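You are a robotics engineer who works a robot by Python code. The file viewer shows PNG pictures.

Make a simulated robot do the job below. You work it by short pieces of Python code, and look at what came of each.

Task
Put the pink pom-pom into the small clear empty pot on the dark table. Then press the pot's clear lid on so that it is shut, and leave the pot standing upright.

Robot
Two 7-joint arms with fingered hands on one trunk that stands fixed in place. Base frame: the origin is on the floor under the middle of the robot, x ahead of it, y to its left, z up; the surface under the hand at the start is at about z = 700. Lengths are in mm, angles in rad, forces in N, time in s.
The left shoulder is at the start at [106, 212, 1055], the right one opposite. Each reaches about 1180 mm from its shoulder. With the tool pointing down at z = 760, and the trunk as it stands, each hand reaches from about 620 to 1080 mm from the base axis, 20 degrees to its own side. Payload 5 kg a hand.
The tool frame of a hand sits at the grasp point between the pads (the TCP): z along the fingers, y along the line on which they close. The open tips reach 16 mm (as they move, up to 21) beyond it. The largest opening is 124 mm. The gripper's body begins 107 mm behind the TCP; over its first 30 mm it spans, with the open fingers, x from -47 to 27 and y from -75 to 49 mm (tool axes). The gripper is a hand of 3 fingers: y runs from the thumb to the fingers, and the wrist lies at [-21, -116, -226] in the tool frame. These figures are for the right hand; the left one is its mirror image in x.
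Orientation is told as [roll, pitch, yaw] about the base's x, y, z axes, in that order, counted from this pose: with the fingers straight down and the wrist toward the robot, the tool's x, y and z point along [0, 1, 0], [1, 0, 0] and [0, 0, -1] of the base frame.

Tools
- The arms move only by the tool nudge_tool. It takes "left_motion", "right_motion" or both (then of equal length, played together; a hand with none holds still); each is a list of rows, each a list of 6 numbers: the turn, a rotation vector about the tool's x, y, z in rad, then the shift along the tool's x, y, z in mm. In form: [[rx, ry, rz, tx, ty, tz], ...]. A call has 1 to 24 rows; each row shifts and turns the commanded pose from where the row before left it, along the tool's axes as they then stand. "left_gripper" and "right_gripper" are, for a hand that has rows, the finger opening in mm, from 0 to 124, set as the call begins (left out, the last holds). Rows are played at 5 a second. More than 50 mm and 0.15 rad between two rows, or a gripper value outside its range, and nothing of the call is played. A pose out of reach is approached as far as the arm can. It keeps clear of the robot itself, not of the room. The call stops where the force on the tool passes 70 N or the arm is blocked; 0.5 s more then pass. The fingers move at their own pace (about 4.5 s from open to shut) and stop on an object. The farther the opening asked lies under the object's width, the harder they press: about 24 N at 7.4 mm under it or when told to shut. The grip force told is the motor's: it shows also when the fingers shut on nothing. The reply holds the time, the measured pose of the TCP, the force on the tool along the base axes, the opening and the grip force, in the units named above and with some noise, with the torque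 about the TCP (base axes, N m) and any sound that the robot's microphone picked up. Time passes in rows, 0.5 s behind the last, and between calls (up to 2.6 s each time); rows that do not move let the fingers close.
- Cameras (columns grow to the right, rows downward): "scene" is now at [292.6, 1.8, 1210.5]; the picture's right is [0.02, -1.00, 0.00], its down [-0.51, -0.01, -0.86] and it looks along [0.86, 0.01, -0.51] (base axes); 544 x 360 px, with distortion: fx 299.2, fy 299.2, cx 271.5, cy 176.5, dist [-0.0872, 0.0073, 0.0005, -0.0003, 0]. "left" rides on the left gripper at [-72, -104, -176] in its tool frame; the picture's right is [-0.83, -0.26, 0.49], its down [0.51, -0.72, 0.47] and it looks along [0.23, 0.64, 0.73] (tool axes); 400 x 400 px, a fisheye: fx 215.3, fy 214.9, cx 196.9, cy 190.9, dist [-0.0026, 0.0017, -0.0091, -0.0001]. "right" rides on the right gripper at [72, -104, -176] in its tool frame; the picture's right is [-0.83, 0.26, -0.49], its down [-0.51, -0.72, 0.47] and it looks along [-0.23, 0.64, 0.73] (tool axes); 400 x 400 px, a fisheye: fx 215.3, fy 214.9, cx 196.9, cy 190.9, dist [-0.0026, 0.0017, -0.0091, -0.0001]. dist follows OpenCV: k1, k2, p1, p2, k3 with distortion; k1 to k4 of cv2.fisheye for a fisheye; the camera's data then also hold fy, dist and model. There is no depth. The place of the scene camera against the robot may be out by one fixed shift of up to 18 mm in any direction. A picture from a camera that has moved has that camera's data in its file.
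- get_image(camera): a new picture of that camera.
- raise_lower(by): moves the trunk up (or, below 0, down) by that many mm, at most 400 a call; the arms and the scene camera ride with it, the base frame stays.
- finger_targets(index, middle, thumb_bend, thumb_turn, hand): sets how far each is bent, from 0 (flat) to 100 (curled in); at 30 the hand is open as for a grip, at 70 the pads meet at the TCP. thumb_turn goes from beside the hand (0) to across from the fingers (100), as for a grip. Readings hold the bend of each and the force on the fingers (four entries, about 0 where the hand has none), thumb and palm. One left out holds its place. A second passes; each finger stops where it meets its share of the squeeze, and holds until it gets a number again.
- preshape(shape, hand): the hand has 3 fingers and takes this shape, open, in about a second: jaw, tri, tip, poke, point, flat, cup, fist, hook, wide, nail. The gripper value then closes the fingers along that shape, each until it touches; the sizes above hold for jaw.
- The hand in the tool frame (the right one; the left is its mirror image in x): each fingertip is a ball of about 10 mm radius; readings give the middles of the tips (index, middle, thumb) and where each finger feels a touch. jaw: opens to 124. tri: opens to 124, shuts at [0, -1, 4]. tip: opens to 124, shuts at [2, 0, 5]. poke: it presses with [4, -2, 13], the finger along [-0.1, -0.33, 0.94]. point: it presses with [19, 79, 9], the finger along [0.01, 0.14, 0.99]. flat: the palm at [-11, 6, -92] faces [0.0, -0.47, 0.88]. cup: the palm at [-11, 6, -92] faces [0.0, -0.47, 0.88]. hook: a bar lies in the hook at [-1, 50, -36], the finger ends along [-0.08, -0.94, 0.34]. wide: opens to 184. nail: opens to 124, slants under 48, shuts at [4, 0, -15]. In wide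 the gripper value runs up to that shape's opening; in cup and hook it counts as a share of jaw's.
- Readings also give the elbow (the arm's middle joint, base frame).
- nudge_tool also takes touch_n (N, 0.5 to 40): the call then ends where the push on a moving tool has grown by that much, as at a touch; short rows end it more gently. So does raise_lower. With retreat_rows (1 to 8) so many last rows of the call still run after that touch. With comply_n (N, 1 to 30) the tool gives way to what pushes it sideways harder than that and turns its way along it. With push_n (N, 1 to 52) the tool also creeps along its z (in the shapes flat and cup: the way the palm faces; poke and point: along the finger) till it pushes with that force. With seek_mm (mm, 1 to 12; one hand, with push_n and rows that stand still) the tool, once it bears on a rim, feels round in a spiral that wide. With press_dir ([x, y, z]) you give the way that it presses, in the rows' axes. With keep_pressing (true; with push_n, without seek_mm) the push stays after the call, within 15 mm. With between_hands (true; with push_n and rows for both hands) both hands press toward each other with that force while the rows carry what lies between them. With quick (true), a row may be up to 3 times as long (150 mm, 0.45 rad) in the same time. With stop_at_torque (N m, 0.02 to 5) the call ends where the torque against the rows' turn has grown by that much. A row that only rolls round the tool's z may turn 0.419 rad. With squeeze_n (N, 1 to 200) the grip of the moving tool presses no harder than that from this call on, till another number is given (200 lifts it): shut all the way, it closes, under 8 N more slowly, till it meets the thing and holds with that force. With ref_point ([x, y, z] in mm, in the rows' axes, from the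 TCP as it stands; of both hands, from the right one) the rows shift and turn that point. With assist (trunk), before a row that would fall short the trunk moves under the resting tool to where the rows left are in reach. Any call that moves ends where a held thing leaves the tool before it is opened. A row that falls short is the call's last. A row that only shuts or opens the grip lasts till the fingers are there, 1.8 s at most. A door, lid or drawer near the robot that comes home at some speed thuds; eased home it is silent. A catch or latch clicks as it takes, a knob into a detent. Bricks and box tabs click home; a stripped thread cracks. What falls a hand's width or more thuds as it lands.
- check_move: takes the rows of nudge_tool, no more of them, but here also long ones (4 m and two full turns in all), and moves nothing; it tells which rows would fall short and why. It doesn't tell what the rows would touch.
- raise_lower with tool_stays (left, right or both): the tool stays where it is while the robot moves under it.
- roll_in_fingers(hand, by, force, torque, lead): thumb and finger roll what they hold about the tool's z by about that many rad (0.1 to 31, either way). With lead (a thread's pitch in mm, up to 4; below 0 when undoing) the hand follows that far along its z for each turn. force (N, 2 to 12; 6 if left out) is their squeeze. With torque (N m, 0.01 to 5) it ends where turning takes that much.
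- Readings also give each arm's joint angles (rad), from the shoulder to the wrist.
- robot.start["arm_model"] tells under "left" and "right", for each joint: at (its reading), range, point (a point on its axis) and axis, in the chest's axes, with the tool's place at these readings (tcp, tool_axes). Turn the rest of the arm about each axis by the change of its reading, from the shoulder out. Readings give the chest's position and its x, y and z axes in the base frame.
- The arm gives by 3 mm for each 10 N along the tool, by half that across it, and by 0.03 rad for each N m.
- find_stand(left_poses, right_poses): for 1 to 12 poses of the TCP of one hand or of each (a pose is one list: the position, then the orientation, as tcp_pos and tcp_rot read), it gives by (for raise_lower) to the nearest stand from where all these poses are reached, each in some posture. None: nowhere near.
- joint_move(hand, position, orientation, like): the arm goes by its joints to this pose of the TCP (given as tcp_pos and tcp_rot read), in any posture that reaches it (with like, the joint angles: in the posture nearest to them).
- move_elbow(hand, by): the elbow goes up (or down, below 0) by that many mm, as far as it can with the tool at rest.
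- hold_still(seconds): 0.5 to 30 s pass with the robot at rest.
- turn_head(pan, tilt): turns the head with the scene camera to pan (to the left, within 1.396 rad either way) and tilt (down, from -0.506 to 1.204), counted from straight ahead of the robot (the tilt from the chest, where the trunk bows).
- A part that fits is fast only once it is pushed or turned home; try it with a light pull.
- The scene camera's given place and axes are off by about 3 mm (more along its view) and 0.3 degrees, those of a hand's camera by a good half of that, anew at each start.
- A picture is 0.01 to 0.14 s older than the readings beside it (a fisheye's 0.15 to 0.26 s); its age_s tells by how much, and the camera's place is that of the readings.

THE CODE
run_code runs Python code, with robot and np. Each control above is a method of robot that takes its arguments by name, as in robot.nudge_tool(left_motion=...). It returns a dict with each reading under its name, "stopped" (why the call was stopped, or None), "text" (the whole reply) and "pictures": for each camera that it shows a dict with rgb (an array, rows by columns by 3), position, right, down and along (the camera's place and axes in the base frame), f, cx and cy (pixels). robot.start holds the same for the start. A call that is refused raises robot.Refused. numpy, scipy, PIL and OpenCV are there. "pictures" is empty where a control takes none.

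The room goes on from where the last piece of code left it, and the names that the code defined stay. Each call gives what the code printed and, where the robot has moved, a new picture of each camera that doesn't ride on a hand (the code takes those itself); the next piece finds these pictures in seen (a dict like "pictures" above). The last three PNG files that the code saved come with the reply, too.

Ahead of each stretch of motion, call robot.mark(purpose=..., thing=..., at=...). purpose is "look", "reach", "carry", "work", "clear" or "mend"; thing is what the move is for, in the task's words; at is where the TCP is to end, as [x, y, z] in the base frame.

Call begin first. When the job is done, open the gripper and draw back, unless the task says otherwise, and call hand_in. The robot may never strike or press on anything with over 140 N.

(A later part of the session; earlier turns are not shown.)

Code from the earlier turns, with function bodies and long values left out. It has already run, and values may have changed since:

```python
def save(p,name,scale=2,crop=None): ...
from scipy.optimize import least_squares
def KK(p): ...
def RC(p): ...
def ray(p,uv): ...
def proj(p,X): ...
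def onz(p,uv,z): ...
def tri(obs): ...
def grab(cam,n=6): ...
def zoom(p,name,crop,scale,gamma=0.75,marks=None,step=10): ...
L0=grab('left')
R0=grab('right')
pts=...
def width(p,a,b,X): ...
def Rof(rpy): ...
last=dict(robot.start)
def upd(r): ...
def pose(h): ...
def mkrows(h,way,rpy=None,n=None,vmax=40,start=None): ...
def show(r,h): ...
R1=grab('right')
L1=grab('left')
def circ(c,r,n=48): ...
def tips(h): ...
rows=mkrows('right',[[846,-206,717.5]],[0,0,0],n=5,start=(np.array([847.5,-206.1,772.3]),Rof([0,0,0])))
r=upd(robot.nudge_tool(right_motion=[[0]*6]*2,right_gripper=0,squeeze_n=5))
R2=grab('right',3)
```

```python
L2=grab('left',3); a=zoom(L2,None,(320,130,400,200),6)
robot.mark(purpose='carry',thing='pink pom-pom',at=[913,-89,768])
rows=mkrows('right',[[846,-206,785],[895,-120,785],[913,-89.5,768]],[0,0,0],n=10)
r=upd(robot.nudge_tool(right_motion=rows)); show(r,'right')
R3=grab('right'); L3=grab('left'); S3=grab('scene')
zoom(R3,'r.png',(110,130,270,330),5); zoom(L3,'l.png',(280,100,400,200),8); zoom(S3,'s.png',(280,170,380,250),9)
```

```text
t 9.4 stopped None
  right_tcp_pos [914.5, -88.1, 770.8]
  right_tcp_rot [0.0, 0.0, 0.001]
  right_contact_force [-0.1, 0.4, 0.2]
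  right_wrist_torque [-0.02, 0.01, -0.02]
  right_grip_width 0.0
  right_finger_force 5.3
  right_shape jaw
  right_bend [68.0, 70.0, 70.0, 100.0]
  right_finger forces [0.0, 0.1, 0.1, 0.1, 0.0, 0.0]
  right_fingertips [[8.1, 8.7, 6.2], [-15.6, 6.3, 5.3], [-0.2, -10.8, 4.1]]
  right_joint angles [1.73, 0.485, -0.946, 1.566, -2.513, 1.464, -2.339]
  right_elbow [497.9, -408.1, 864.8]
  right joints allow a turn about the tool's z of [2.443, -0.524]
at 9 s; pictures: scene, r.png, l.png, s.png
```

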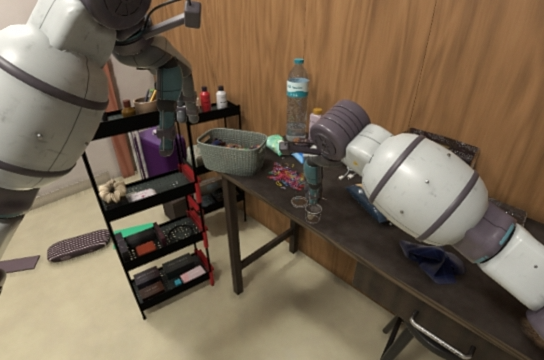

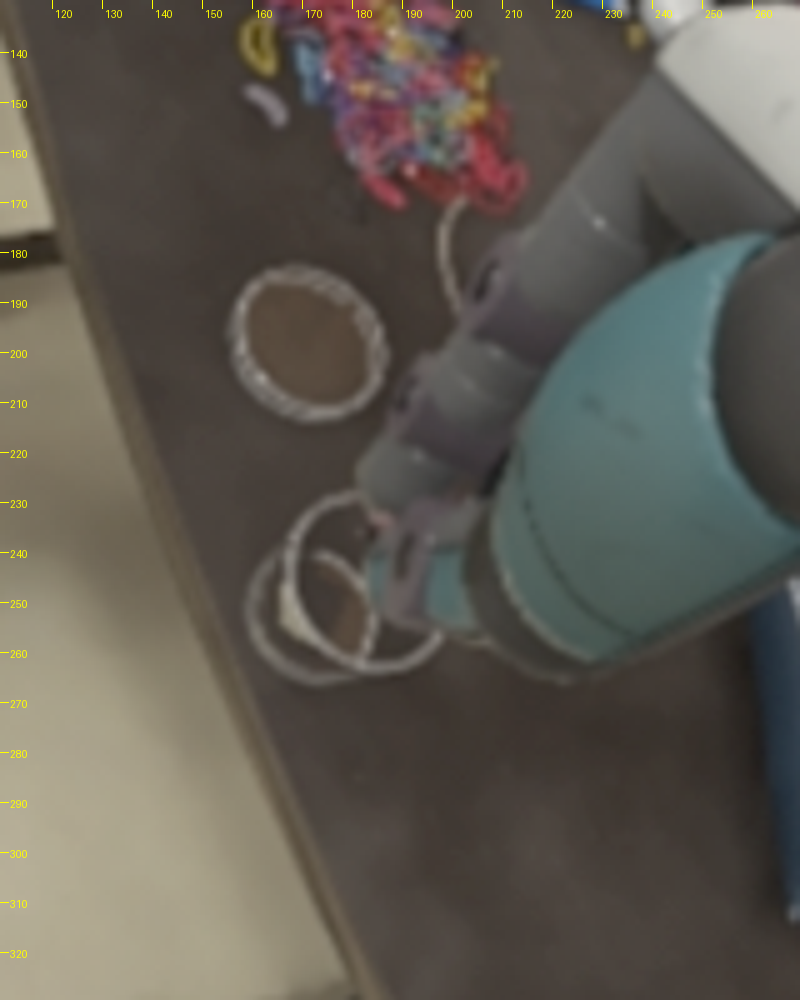

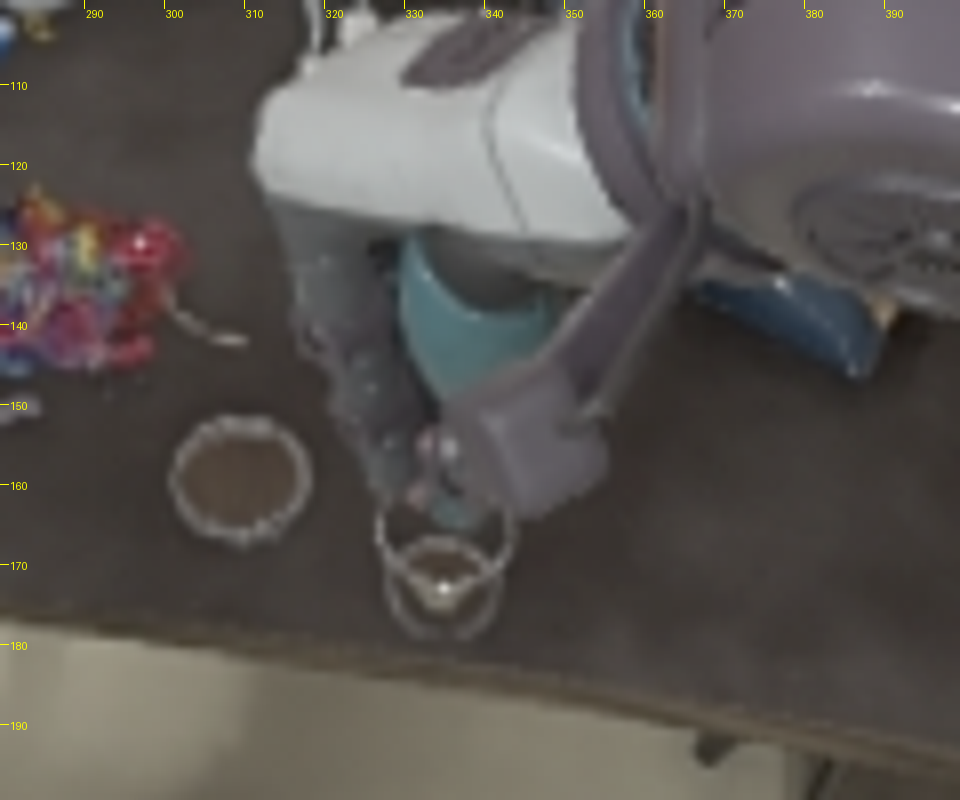

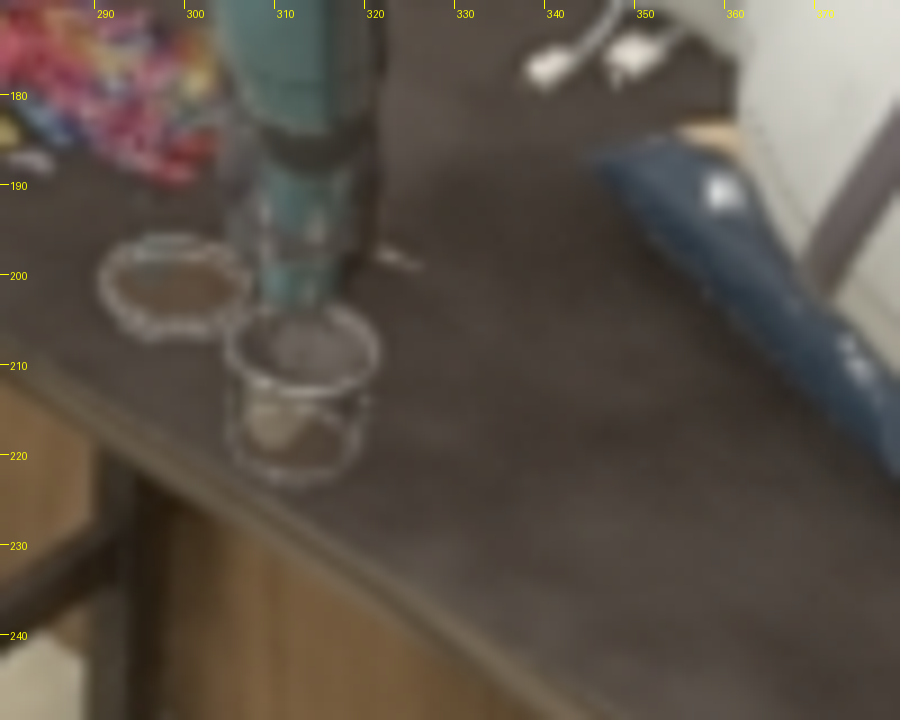

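```python
from scipy.ndimage import map_coordinates, gaussian_filter
def ridge(p,c,r,w=2.5,n=72,thr=6,mask=None):
    g=p['rgb'].astype(float).mean(2)
    uv=proj(p,circ(c,r,n)); t=np.roll(uv,-1,0)-np.roll(uv,1,0); nr=np.c_[t[:,1],-t[:,0]]; nr/=np.linalg.norm(nr,axis=1)[:,None]
    s=np.arange(-w-1,w+1.01,0.1); out=[]
    for q,m in zip(uv,nr):
        if mask is not None and not mask(q): continue
        v=map_coordinates(g,[q[1]+s*m[1],q[0]+s*m[0]],order=3)
        i=10+np.argmax(v[10:-10])
        if 10<i<len(s)-11 and v[i]-max(v[:i].min(),v[i:].min())>thr: out.append(q+s[i]*m)
    return np.array(out)
def rays(p,uv): return np.array([ray(p,q) for q in uv])
def cres(p,D,c,r):
    t=(c[2]-p['position'][2])/D[:,2]; X=p['position']+D*t[:,None]
    return (np.linalg.norm(X[:,:2]-c[:2],axis=1)-r)*p['f']/t
def fitcirc(views,c,r,it=3,fixz=False,fixr=False,w=2.5):
    x=np.r_[c,r].astype(float); x0=x.copy()
    for _ in range(it):
        O=[(p,rays(p,ridge(p,x[:3],x[3],mask=m,w=w))) for p,m in views]
        f=lambda x: np.concatenate([cres(p,D,x[:3],x[3]) for p,D in O]+[[100*fixz*(x[2]-x0[2]),100*fixr*(x[3]-x0[3])]])
        x=least_squares(f,x,loss='soft_l1',f_scale=0.3).x
    return x,[(len(D),round(float(np.sqrt(np.mean(cres(p,D,x[:3],x[3])**2))),2)) for p,D in O]
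m3=lambda q: q[0]<180 or q[1]>257.5
print(tri([(R0,pts['rim'][2]),(R1,(120.5,158.3)),(R3,(183.6,245.6))]))
c0=tri([(R0,pts['rim'][2]),(R1,(120.5,158.3)),(R3,(183.6,245.6))])[0]
xr,e=fitcirc([(R0,None),(R1,None),(R2,None),(R3,m3)],c0,21); print(xr,e)
print(fitcirc([(L0,None),(R0,None),(R1,None),(R2,None),(R3,m3)],c0,21))
for p,m in [(L0,None),(R0,None),(R1,None),(R2,None),(R3,m3)]: print(fitcirc([(p,m)],xr[:3],xr[3],fixz=True), p['position'])
zoom(R3,'a.png',(145,170,215,275),10,marks=[(circ(xr[:3],xr[3]),'lime'),(tips('right'),'red')])
zoom(R2,'b.png',(95,75,175,170),11,marks=[(circ(xr[:3],xr[3]),'lime')])
r=robot.get_image(camera='right'); print(r['text'])
```

```text
(array([914.01866662, -92.79011058, 731.71447788]), [array([0.3, 0.6]), array([-0.7, -1.4]), array([0.2, 0.2])])
[913.92826385 -93.34892063 733.06103776  20.72229299] [(72, 0.62), (72, 1.17), (72, 0.71), (43, 0.71)]
(array([913.68681034, -93.11522233, 732.80321022,  20.64154474]), [(71, 0.56), (72, 0.57), (72, 1.03), (72, 1.01), (43, 0.55)])
(array([911.94292624, -92.2845918 , 733.06103776,  20.45603291]), [(72, 0.19)]) [ 682.   103.7 1173.6]
(array([913.62616135, -91.54699379, 733.06103776,  20.38405855]), [(72, 0.3)]) [ 636.  -250.7 1154.4]
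(array([912.16880219, -94.50432832, 733.06103776,  20.49389002]), [(71, 0.26)]) [ 742.5 -135.2  949.6]
(array([914.83741541, -93.66740819, 733.06103776,  20.6826605 ]), [(72, 0.3)]) [ 741.1 -134.5  894.3]
(array([913.41856894, -92.24622876, 733.06103776,  20.52191225]), [(44, 0.26)]) [808.9 -16.5 946.1]
taken
at 9 s; pictures: a.png, b.png
```

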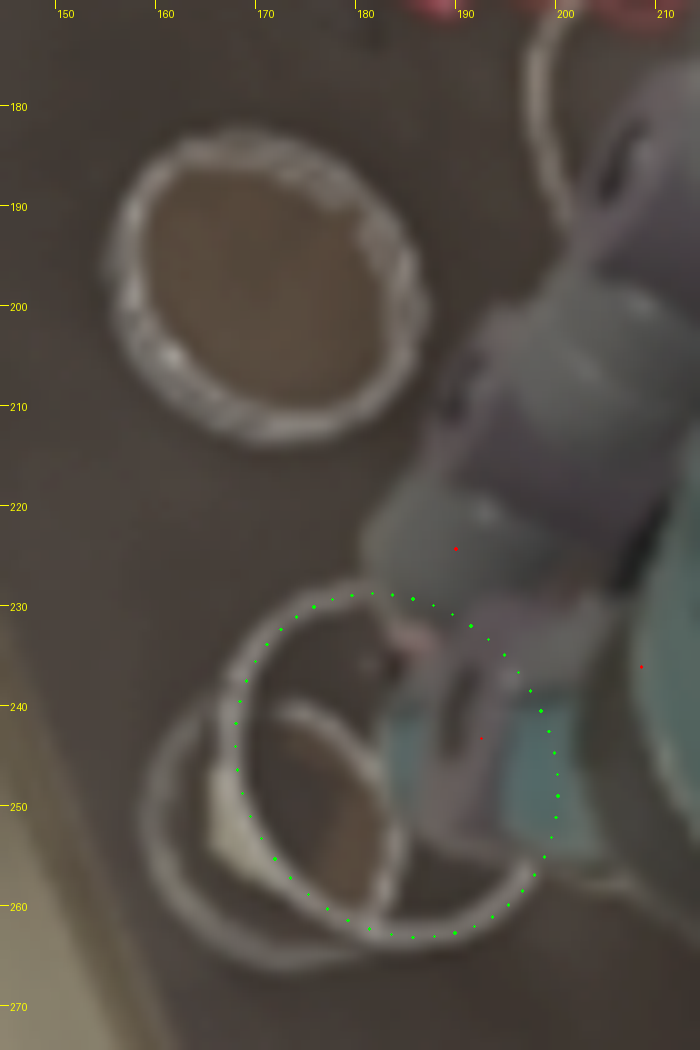

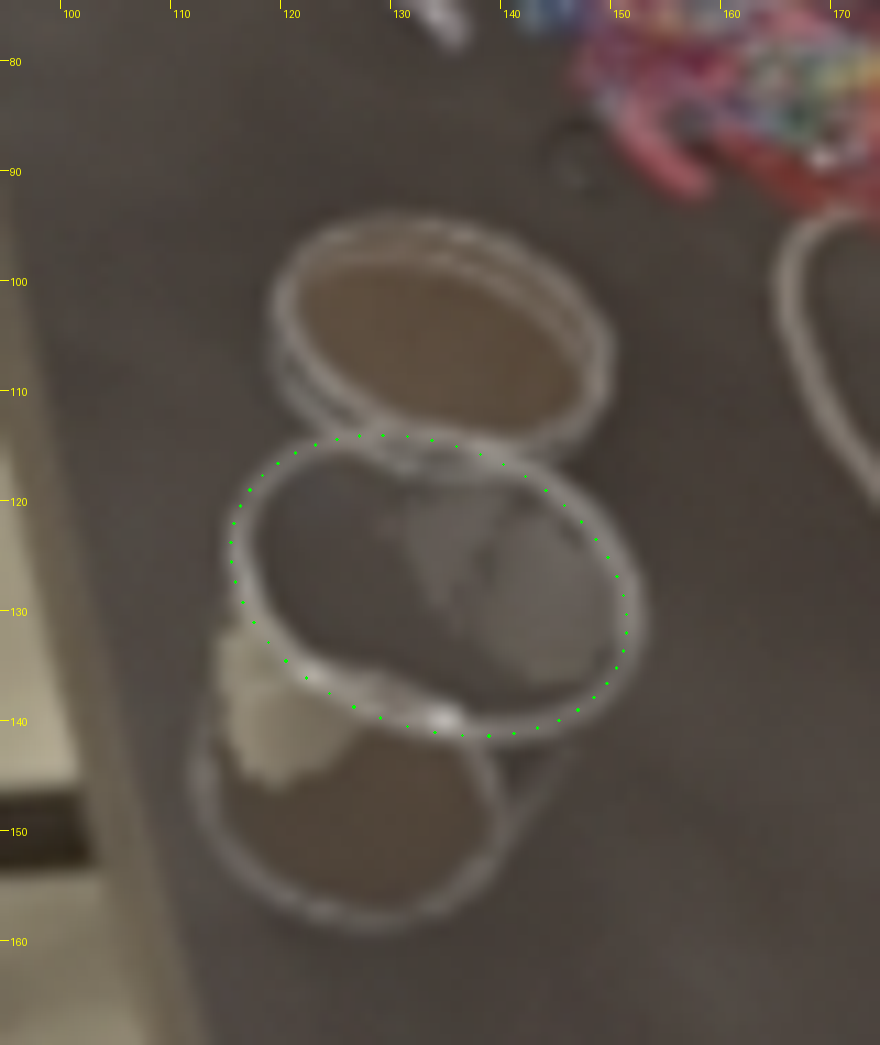

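```python
R3b=grab('right',10); print(R3b['position'],fitcirc([(R3b,m3)],xr[:3],xr[3],fixz=True))
off=R0['position']-np.array([741.1,-323.5,976.8]); cur=R3b['position']-off; print(off,cur)
robot.mark(purpose='carry',thing='pink pom-pom',at=[913.5,-89.5,754])
rows=mkrows('right',[[913.5,-89.5,754]],[0,0,0],n=3,start=(cur,Rof([0,0,0])))
r=upd(robot.nudge_tool(right_motion=rows,touch_n=3)); show(r,'right')
robot.mark(purpose='clear',thing='pink pom-pom',at=[913.5,-89.5,754])
r=upd(robot.nudge_tool(right_motion=[[0]*6],right_gripper=40)); print(r['text'])
R4=grab('right'); L4=grab('left'); S4=grab('scene')
zoom(R4,'r.png',(130,160,250,300),7); zoom(L4,'l.png',(280,100,400,200),8); zoom(S4,'s.png',(280,170,380,250),9)
```

```text
[808.9 -16.5 946.1] (array([913.39260239, -92.23682725, 733.06103776,  20.5148967 ]), [(44, 0.26)])
[-105.1   72.8  177.6] [914.  -89.3 768.5]
t 10.4 stopped None
  right_tcp_pos [913.0, -88.7, 753.7]
  right_tcp_rot [0.0, 0.0, 0.001]
  right_contact_force [0.3, -0.2, -0.5]
  right_wrist_torque [-0.01, 0.0, 0.0]
  right_grip_width 0.0
  right_finger_force 5.1
  right_shape jaw
  right_bend [68.0, 70.0, 70.0, 100.0]
  right_finger forces [0.1, 0.0, 0.0, 0.0, 0.0, 0.0]
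  right_fingertips [[8.1, 8.7, 6.2], [-15.6, 6.3, 5.3], [-0.2, -10.8, 4.1]]
  right_joint angles [1.712, 0.49, -0.956, 1.569, -2.525, 1.443, -2.33]
  right_elbow [497.6, -411.3, 857.7]
  right joints allow a turn about the tool's z of [2.443, -0.524]
t: 11.6
left_tcp_pos: [786.8, 173.9, 997.9]
left_tcp_rot: [-0.001, 0.0, 0.001]
left_contact_force: [0.1, 0.0, -0.2]
left_mean force: [-0.02, -0.02, -0.37]
left_wrist_torque: [-0.01, 0.0, -0.03]
left_grip_width: 123.8
left_finger_force: 0.1
left_shape: jaw
left_bend: [30.0, 30.0, 30.0, 97.0]
left_finger forces: [0.0, 0.0, 0.0, 0.0, 0.0, 0.0]
left_fingertips: [[-8.4, 70.8, 3.9], [16.7, 70.0, 4.7], [-0.1, -71.4, 2.2]]
left_joint angles: [1.754, 0.511, -0.499, 1.913, 0.719, -2.011, 0.665]
left_elbow: [498.5, 428.9, 887.3]
right_tcp_pos: [913.0, -88.7, 754.2]
right_tcp_rot: [0.0, 0.0, 0.001]
right_contact_force: [0.1, -0.8, 0.1]
right_mean force: [0.12, 0.13, -0.05]
right_wrist_torque: [-0.02, -0.03, -0.01]
right_grip_width: 40.8
right_finger_force: 0.1
right_shape: jaw
right_bend: [57.0, 57.0, 57.0, 100.0]
right_finger forces: [0.1, 0.1, 0.1, 0.1, 0.0, 0.1]
right_fingertips: [[9.2, 30.1, 4.8], [-16.2, 30.3, 5.3], [0.0, -30.6, 3.3]]
right_joint angles: [1.712, 0.49, -0.956, 1.569, -2.525, 1.443, -2.33]
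right_elbow: [497.6, -411.3, 857.7]
right joints allow a turn about the tool's z of: [2.443, -0.524]
trunk travel left (down, up): [-244.0, 320.0]
chest position: [91.0, 0.3, 1067.5]
chest axes: [[0.7913, 0.0, -0.6114], [0.0, 1.0, 0.0], [0.6114, 0.0, 0.7913]]
head pan, tilt: [0.017, 0.538]
at 12 s; pictures: scene, r.png, l.png, s.png
```

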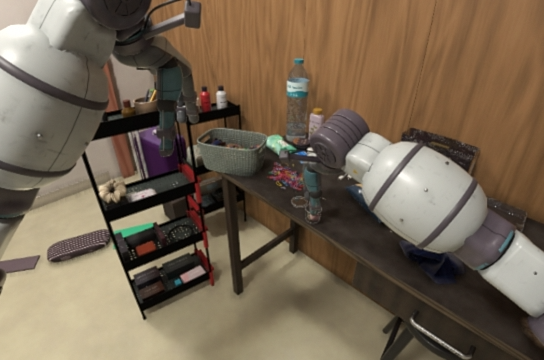

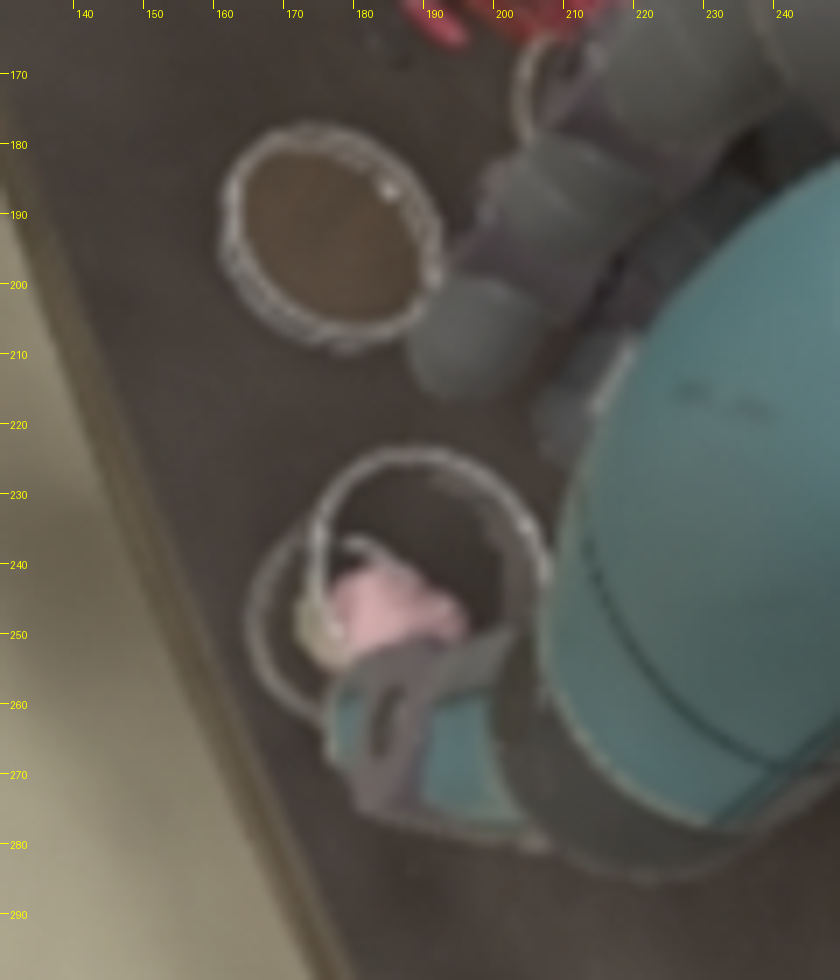

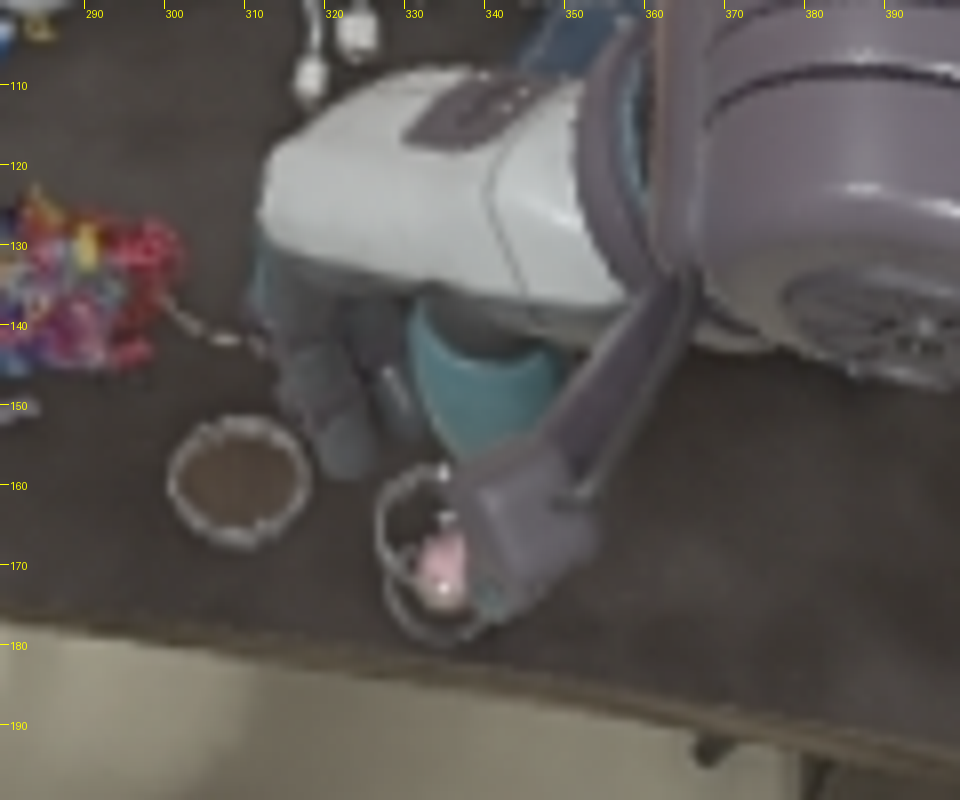

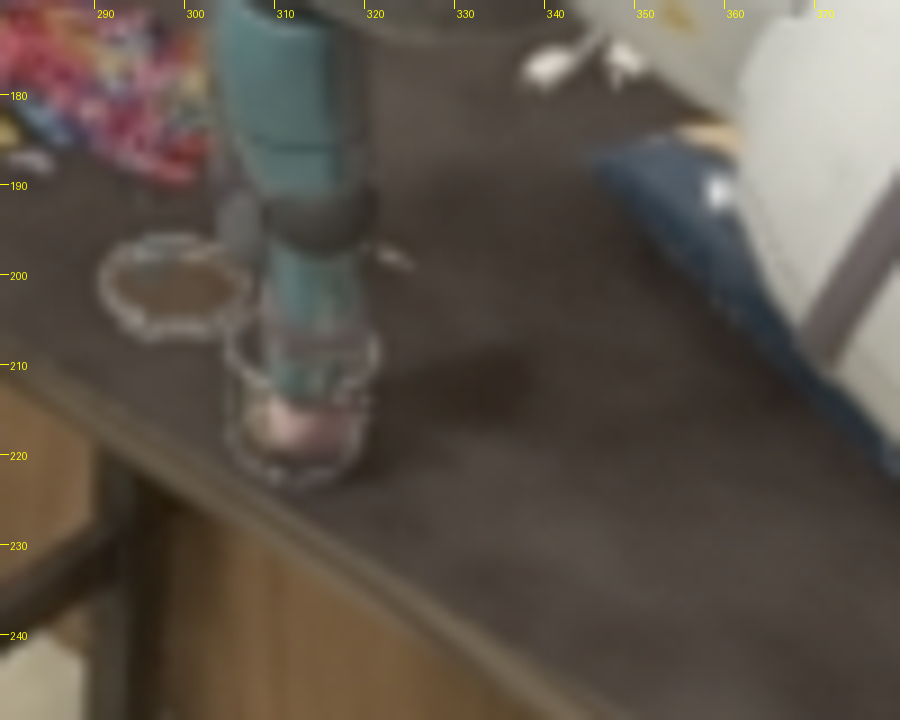

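```python
R4=grab('right',10)
m4=lambda q: q[1]<247 and q[0]<205
print(R4['position'],fitcirc([(R4,m4)],xr[:3],xr[3],fixz=True))
print(tri([(R0,pts['lid'][2]),(R1,(123,131.8)),(R2,(134.5,106.5)),(R3,(170.8,198.2)),(R4,(176.8,193.4))]))
for p in (L0,R0,R1,R3,R4): print(fitcirc([(p,None)],[986,-62.5,701.5],22.5,fixz=True))
curR=R4['position']-off; print(curR)
YL=-0.6; RL=Rof([0,0,YL]); lid=np.array([985.5,-62.3,702])
tgt=lid-RL@np.array([3.5,1.1,0]); tgt[2]=757; print(tgt)
rl=mkrows('left',[[900,40,980],[tgt[0],tgt[1],880],tgt],[0,0,YL],n=17)
rr=mkrows('right',[[913,-89,815],[905,-240,810],[905,-280,775]],[0,0,0.35],n=12,start=(curR,Rof([0,0,0])))+[[0]*6]*5
print(robot.check_move(left_motion=rl,right_motion=rr)['text'])
zoom(R4,'a.png',(152,168,202,218),18)
```

```text
[807.1 -17.4 931.5] (array([913.91458081, -94.70871993, 733.06103776,  20.65752576]), [(34, 0.16)])
(array([986.39154903, -63.49091944, 700.73951557]), [array([0.3, 0.6]), array([-0.2, -0.7]), array([-0.6, -0.3]), array([0.9, 0.2]), array([-0.7, -0.1])])
(array([985.4394698 , -62.72689741, 701.5       ,  21.96817146]), [(72, 0.23)])
(array([987.37774403, -61.58946913, 701.5       ,  21.61909527]), [(72, 0.2)])
(array([986.53616275, -64.42683898, 701.5       ,  21.78348962]), [(72, 0.65)])
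(array([987.16305804, -62.98825625, 701.5       ,  21.88376777]), [(72, 0.61)])
(array([988.33082294, -65.02538365, 701.5       ,  22.12681465]), [(71, 0.73)])
[912.2 -90.2 753.9]
[982.61588217 -64.56756793 757.        ]
every row is in reach
left fingertips at the last pose, as now bent (base frame): [[1036.0, -111.0, 753.0], [1050.0, -90.0, 752.0], [923.0, -23.0, 755.0]]
right fingertips at the last pose, as now bent (base frame): [[931.0, -260.0, 771.0], [940.0, -284.0, 771.0], [877.0, -290.0, 772.0]]
at 12 s; pictures: scene, a.png
```

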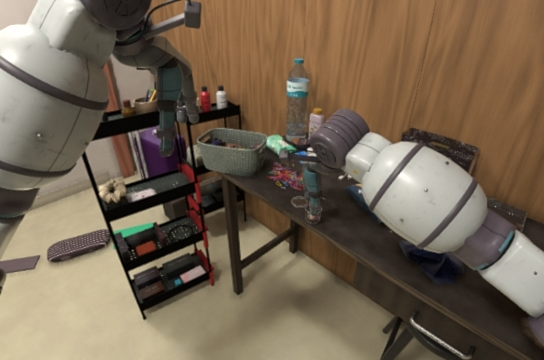

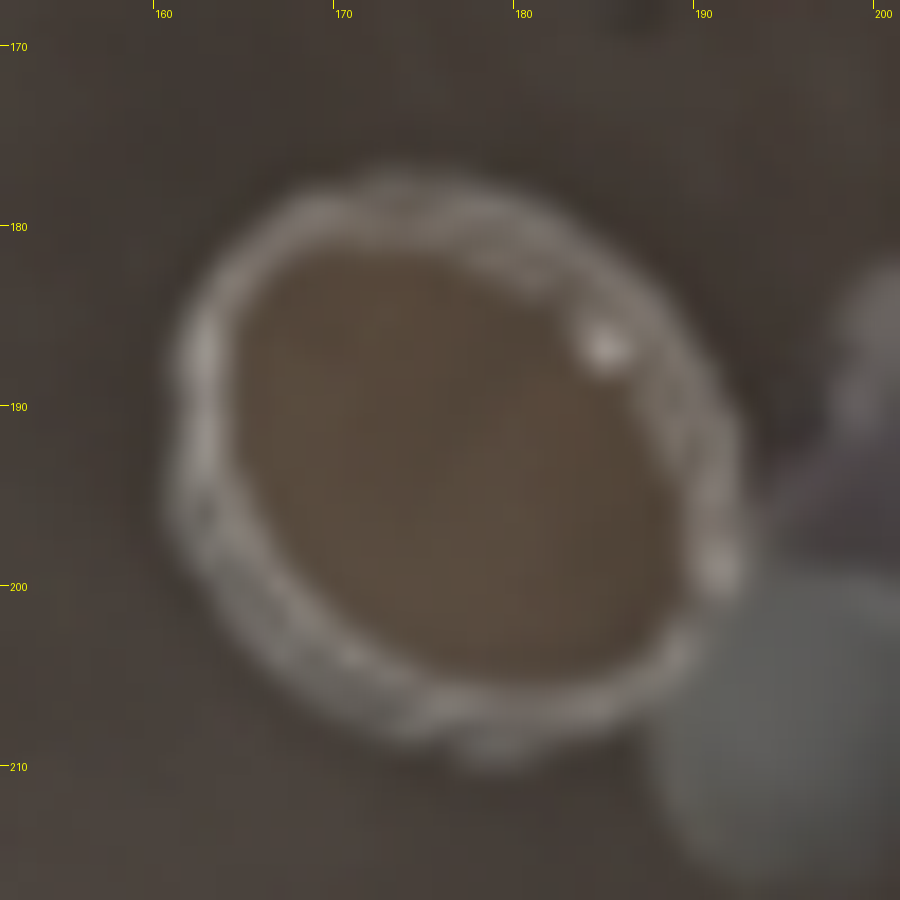

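```python
robot.mark(purpose='reach',thing="pot's clear lid",at=[982.6,-64.6,714])
r=upd(robot.nudge_tool(left_motion=rl,right_motion=rr,left_gripper=58)); print(r['text'])
cmdL=tgt.copy()
```

```text
t: 15.4
left_tcp_pos: [982.0, -63.1, 757.5]
left_tcp_rot: [0.004, -0.004, -0.599]
left_contact_force: [1.1, 0.3, 0.2]
left_wrist_torque: [-0.02, 0.02, -0.01]
left_grip_width: 57.8
left_finger_force: 0.0
left_shape: jaw
left_bend: [51.0, 51.0, 51.0, 100.0]
left_finger forces: [0.0, 0.1, 0.0, 0.0, 0.0, 0.1]
left_fingertips: [[-8.1, 38.5, 4.6], [14.7, 39.8, 5.4], [-0.2, -39.8, 3.8]]
left_joint angles: [1.798, 0.178, -0.88, 1.119, 0.838, -1.218, 0.084]
left_elbow: [548.2, 269.0, 879.1]
right_tcp_pos: [905.7, -278.3, 775.0]
right_tcp_rot: [-0.002, -0.001, 0.346]
right_contact_force: [0.8, -0.6, -0.1]
right_wrist_torque: [0.03, -0.01, -0.01]
right_grip_width: 41.3
right_finger_force: 0.1
right_shape: jaw
right_bend: [57.0, 57.0, 57.0, 100.0]
right_finger forces: [0.0, 0.1, 0.1, 0.0, 0.1, 0.0]
right_fingertips: [[9.2, 30.1, 4.8], [-16.2, 30.3, 5.3], [0.0, -30.6, 3.3]]
right_joint angles: [1.672, 0.784, -0.822, 1.536, -2.11, 1.23, -2.943]
right_elbow: [421.2, -530.0, 885.6]
left joints allow a turn about the tool's z of: [0.873, -1.92]
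right joints allow a turn about the tool's z of: [5.934, 0.0]
trunk travel left (down, up): [-244.0, 320.0]
chest position: [90.2, 0.2, 1067.0]
chest axes: [[0.7909, 0.0, -0.612], [0.0, 1.0, 0.0001], [0.612, -0.0001, 0.7909]]
head pan, tilt: [0.017, 0.538]
at 15 s; pictures: scene
```

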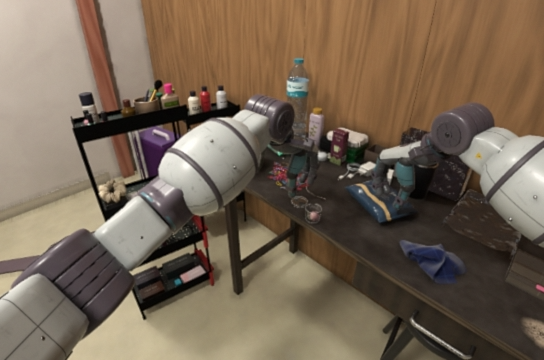

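```python
R5=grab('right',10); L5=grab('left',10); S5=grab('scene')
print(L5['position'],R5['position'],S5['position'])
print(proj(L5,[lid,xr[:3]]),proj(R5,[lid,xr[:3]]))
def zat(p,X,name,half=40,scale=10,**k):
    u,v=proj(p,X)[0].round().astype(int); return zoom(p,name,(u-half,v-half,u+half,v+half),scale,**k)
save(R5,'r0.png',2)
zat(L5,(lid+xr[:3])/2,'l.png',62,8,marks=[(tips('left'),'red'),(circ(xr[:3],20.6),'lime'),(circ(lid,22),'cyan')])
zat(R5,(lid+xr[:3])/2,'r.png',50,10,marks=[(tips('left'),'red'),(circ(xr[:3],20.6),'lime'),(circ(lid,22),'cyan')])
```

```text
[854.9 -64.2 933. ] [ 782.5 -246.3  951.5] [ 292.9    1.6 1209.7]
[[216.89326063 248.74483475]
 [275.60149365 245.92766545]] [[109.9475768  119.48521846]
 [ 86.71007926 134.58120313]]
at 15 s; pictures: r0.png, l.png, r.png
```

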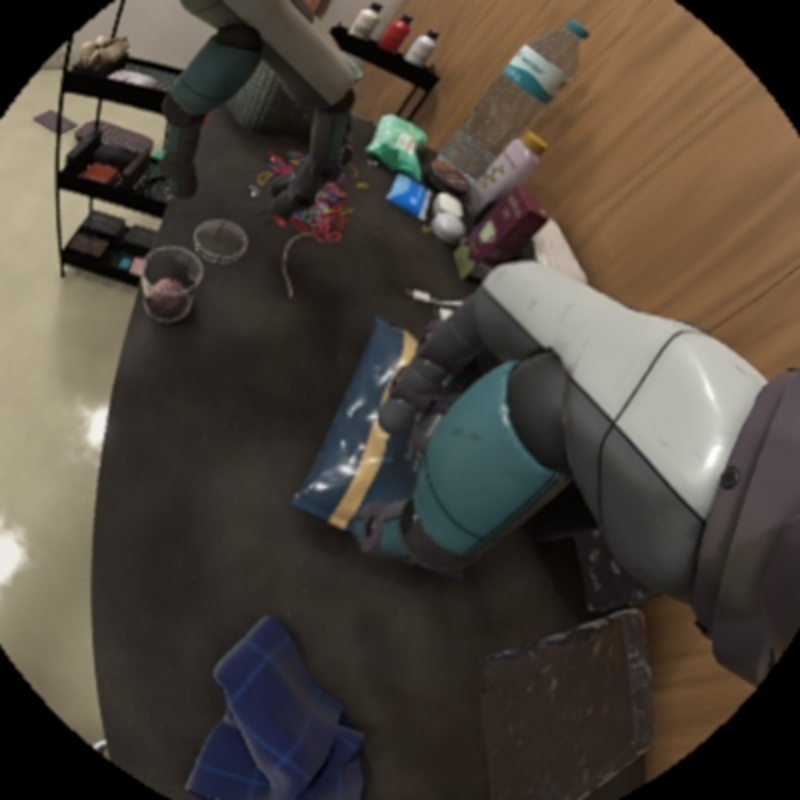

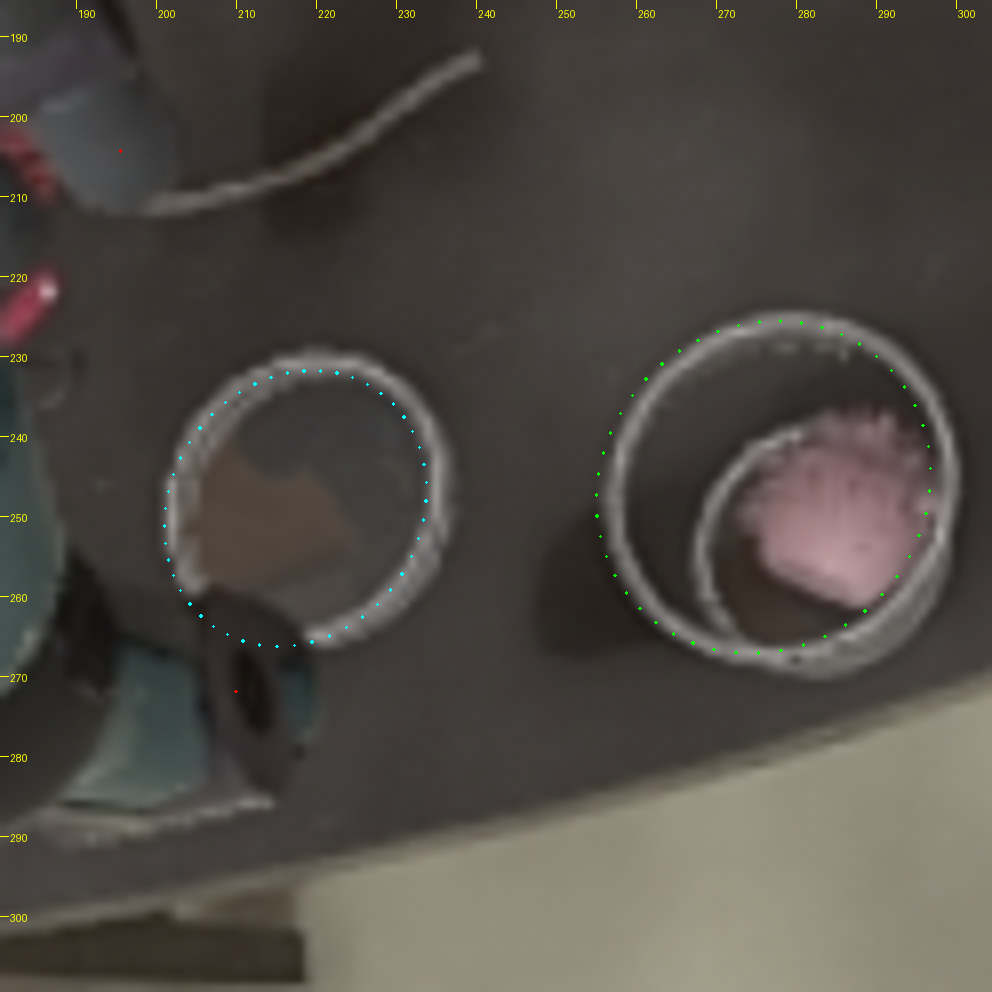

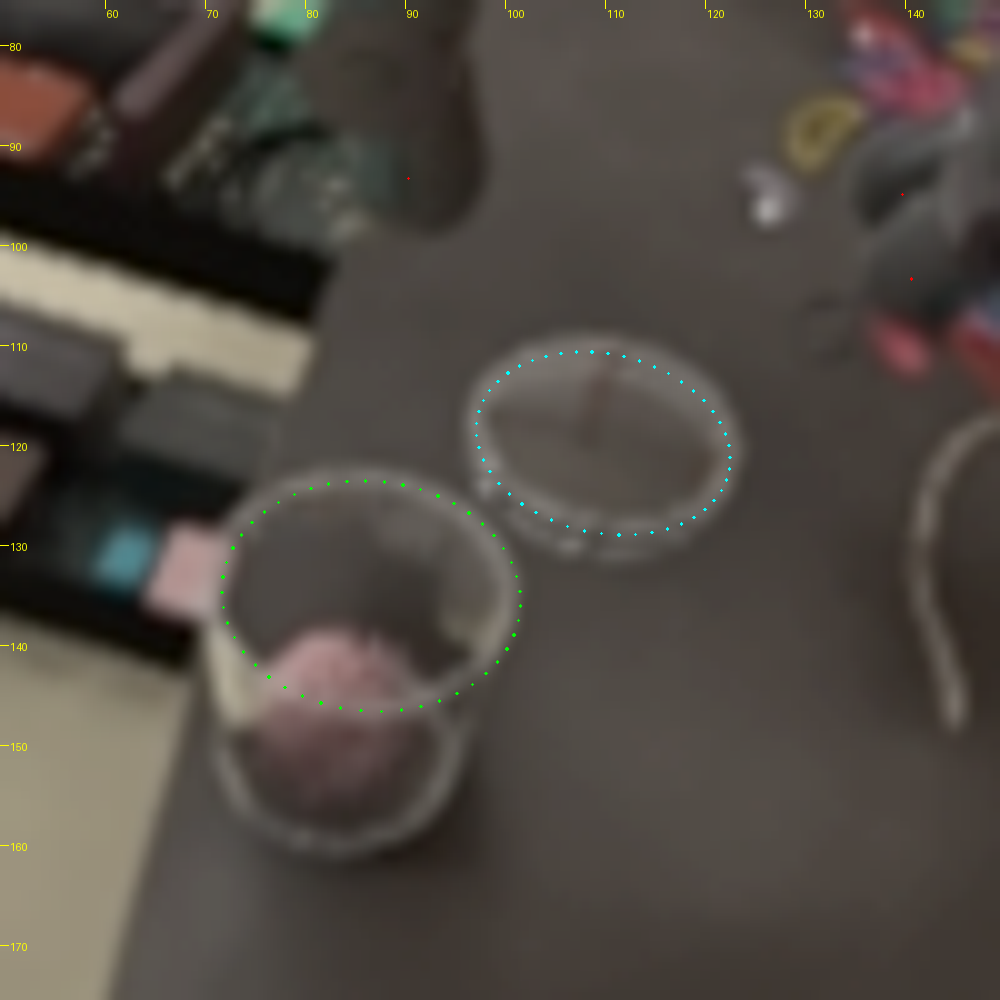

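```python
mL5=lambda q: not(q[0]<220 and q[1]>257)
mR5=lambda q: q[0]>75 and not (q[0]<90 and q[1]>138)
print('rim L',fitcirc([(L0,None),(L5,None)],[911.5,-92.5,733],20.6))
print('rim L5',fitcirc([(L5,None)],[911.5,-92.5,733],20.6,fixz=True))
print('rim R5',fitcirc([(R5,mR5)],[911.5,-92.5,733],20.6,fixz=True))
print('rim LR',fitcirc([(L5,None),(R5,mR5)],[911.5,-92.5,733],20.6))
print('rim all',fitcirc([(L0,None),(L5,None),(R5,mR5),(R0,None),(R1,None),(R2,None),(R3,m3),(R4,m4)],[912.5,-92.5,733],20.6))
print('lid L5',fitcirc([(L5,mL5)],[984.5,-63,701],22,fixz=True))
print('lid R5',fitcirc([(R5,None)],[984.5,-63,701],22,fixz=True))
print(tri([(L5,(218.6,248)),(R5,(110,120.3))]))
zat(L5,lid,'l.png',26,18)
```

```text
rim L (array([912.86396096, -94.63732828, 729.32778022,  20.93334999]), [(72, 0.42), (72, 0.19)])
rim L5 (array([911.7164525 , -94.1673662 , 733.        ,  20.57942959]), [(72, 0.16)])
rim R5 (array([912.81679944, -91.8861373 , 733.        ,  20.39029311]), [(42, 0.17)])
rim LR (array([910.95298377, -93.76934811, 735.74024571,  20.28846073]), [(72, 0.16), (42, 0.17)])
rim all (array([911.47451335, -93.70240653, 735.37864177,  20.36279682]), [(71, 0.77), (71, 0.35), (42, 0.25), (72, 0.5), (72, 0.93), (72, 0.72), (44, 1.64), (35, 0.81)])
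lid L5 (array([985.61063177, -64.17411601, 701.        ,  22.36029495]), [(58, 0.34)])
lid R5 (array([987.22606089, -60.49139264, 701.        ,  21.70868712]), [(71, 0.53)])
(array([983.98211847, -64.1872018 , 702.36332691]), [array([-0.1, -0.1]), array([-0.1,  0. ])])
at 15 s; pictures: l.png
```

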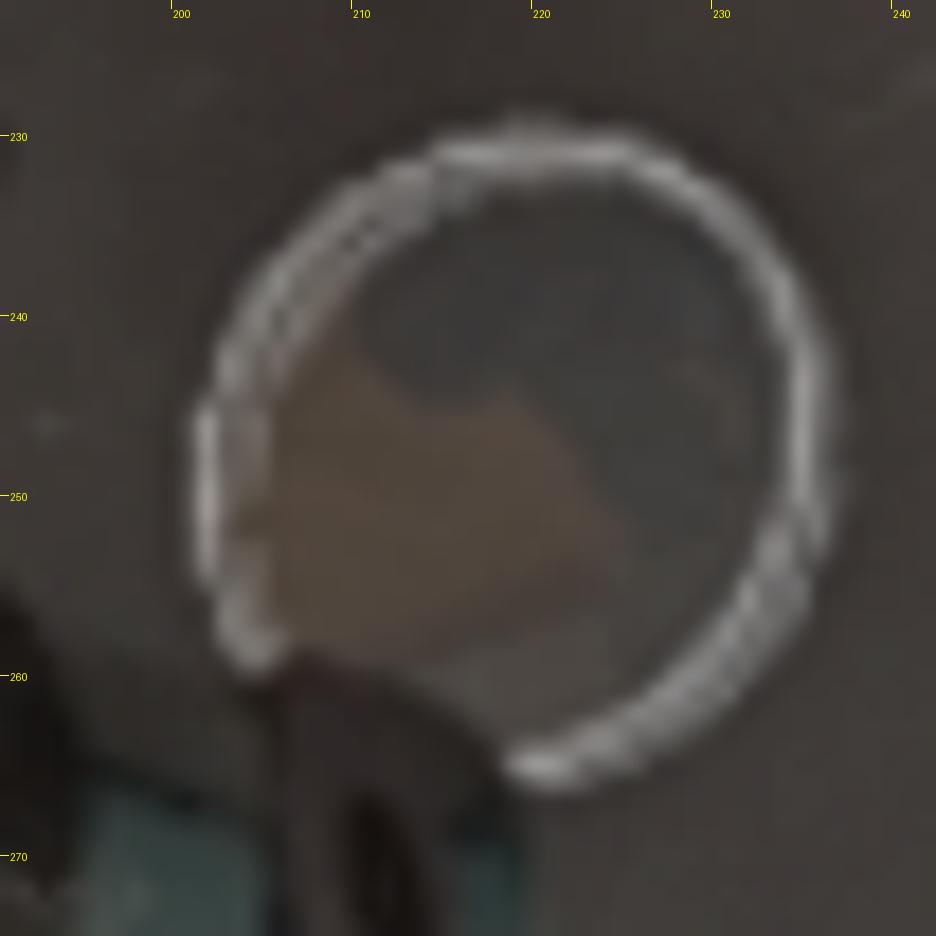

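```python
lid=np.array([985.0,-63.6,702]); t2=lid-RL@np.array([3.3,0.8,0]); t2[2]=720
robot.mark(purpose='reach',thing="pot's clear lid",at=[float(t2[0]),float(t2[1]),714])
d=RL.T@(t2-cmdL)
rows=[[0,0,0,*map(float,d/2)]]*2+[[0,0,0,0,0,1.2]]*10
r=upd(robot.nudge_tool(left_motion=rows,touch_n=2)); print(r['text'])
```

```text
t: 18.6
left_tcp_pos: [981.2, -65.1, 716.0]
left_tcp_rot: [0.004, -0.004, -0.599]
left_contact_force: [0.1, 0.0, 0.5]
left_wrist_torque: [-0.03, -0.01, 0.0]
left_grip_width: 58.2
left_finger_force: 0.0
left_shape: jaw
left_bend: [51.0, 51.0, 51.0, 100.0]
left_finger forces: [0.2, 0.0, 0.0, 0.0, 0.1, 0.0]
left_fingertips: [[-8.1, 38.5, 4.6], [14.7, 39.8, 5.4], [-0.2, -39.8, 3.8]]
left_joint angles: [1.759, 0.175, -0.901, 1.093, 0.827, -1.159, 0.075]
left_elbow: [543.7, 268.1, 861.5]
right_tcp_pos: [905.6, -278.2, 775.1]
right_tcp_rot: [-0.002, -0.001, 0.346]
right_contact_force: [0.3, -0.7, 0.2]
right_wrist_torque: [0.01, 0.03, -0.01]
right_grip_width: 41.3
right_finger_force: 0.1
right_shape: jaw
right_bend: [57.0, 57.0, 57.0, 100.0]
right_finger forces: [0.1, 0.1, 0.0, 0.0, 0.0, 0.0]
right_fingertips: [[9.2, 30.1, 4.8], [-16.2, 30.3, 5.3], [0.0, -30.6, 3.3]]
right_joint angles: [1.67, 0.782, -0.824, 1.534, -2.11, 1.229, -2.943]
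right_elbow: [423.6, -529.1, 890.8]
left joints allow a turn about the tool's z of: [0.873, -1.92]
trunk travel left (down, up): [-244.0, 319.0]
chest position: [88.9, -1.0, 1069.0]
chest axes: [[0.7916, 0.0, -0.611], [0.0, 1.0, 0.0], [0.611, 0.0, 0.7916]]
head pan, tilt: [0.017, 0.538]
stopped in row 8 (left hand): the force on the tool changed by as much as was asked; the commanded pose now lies on the row's line, as far along as the tool got
at 19 s; pictures: scene
```

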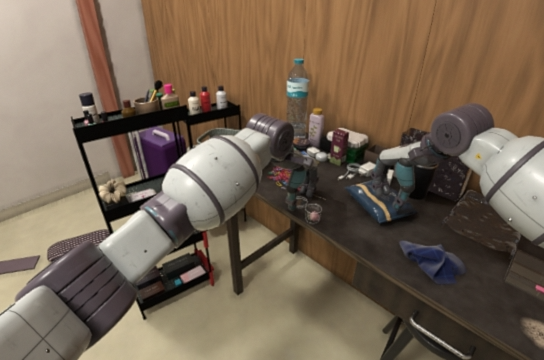

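```python
R6=grab('right',10); L6=grab('left',10)
print(L6['position'])
zat(L6,lid,'l.png',55,9,marks=[(tips('left'),'red')])
zat(R6,lid,'r.png',45,11,marks=[(tips('left'),'red')])
```

```text
[853.1 -65.3 891.8]
at 19 s; pictures: l.png, r.png
```

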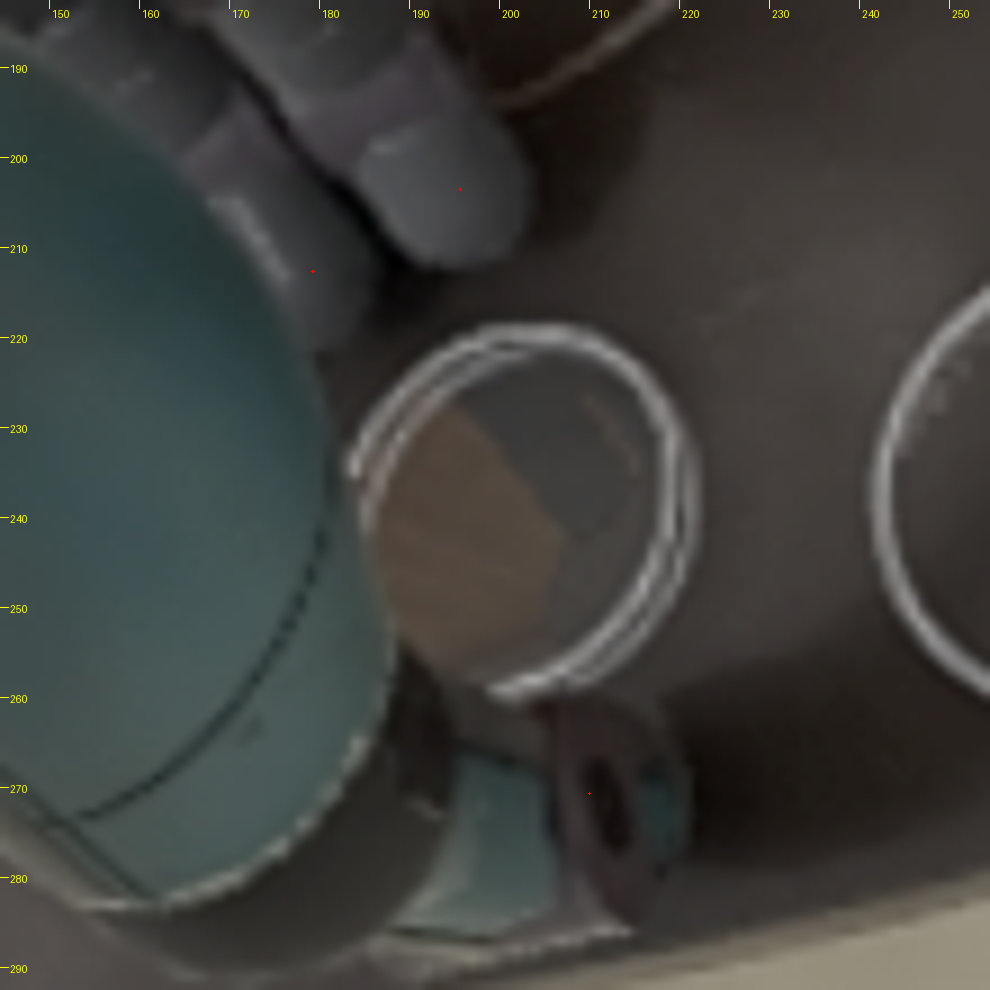

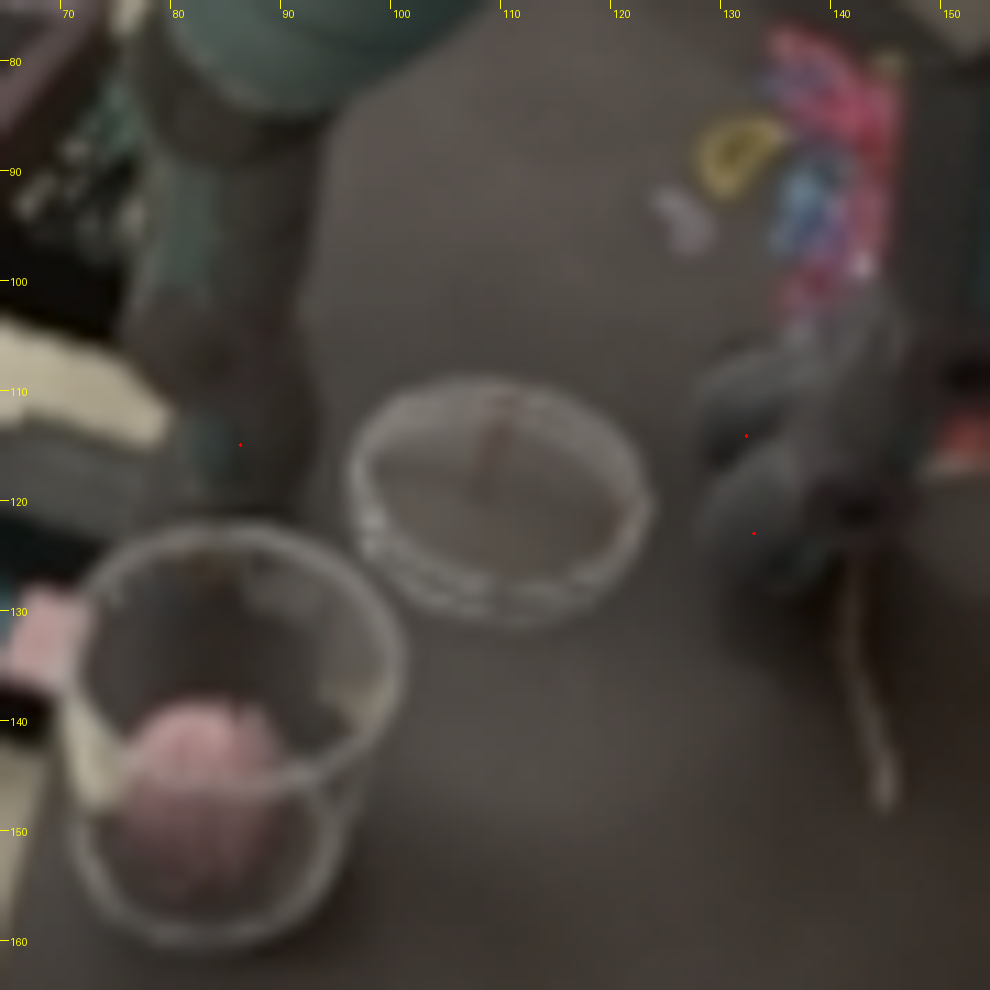

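```python
r=upd(robot.nudge_tool(left_motion=[[0]*6]*4,left_gripper=0,squeeze_n=8,push_n=2))
def brief(r): print('\n'.join(l for l in r['text'].split('\n') if not l.startswith(('right','trunk','chest','head','left_elbow','left_shape','left joints'))))
brief(r)
```

```text
t: 20.8
left_tcp_pos: [982.8, -63.6, 717.5]
left_tcp_rot: [0.004, -0.004, -0.599]
left_contact_force: [0.0, 0.1, 2.6]
left_mean force: [-0.89, 0.08, 2.98]
left_wrist_torque: [-0.01, 0.0, -0.04]
left_grip_width: 32.6
left_finger_force: 5.5
left_bend: [60.0, 61.0, 58.0, 100.0]
left_finger forces: [3.2, 1.2, 0.0, 0.0, 3.0, 0.0]
left_fingertips: [[-7.3, 24.9, 4.4], [15.1, 24.1, 5.5], [0.0, -30.2, 3.8]]
left_touch: [[-6.8, 18.8, 11.4], [13.0, 18.2, 11.9], [-0.1, -23.6, 11.2]]
left_joint angles: [1.759, 0.175, -0.899, 1.094, 0.827, -1.161, 0.077]
at 21 s; pictures: scene
```

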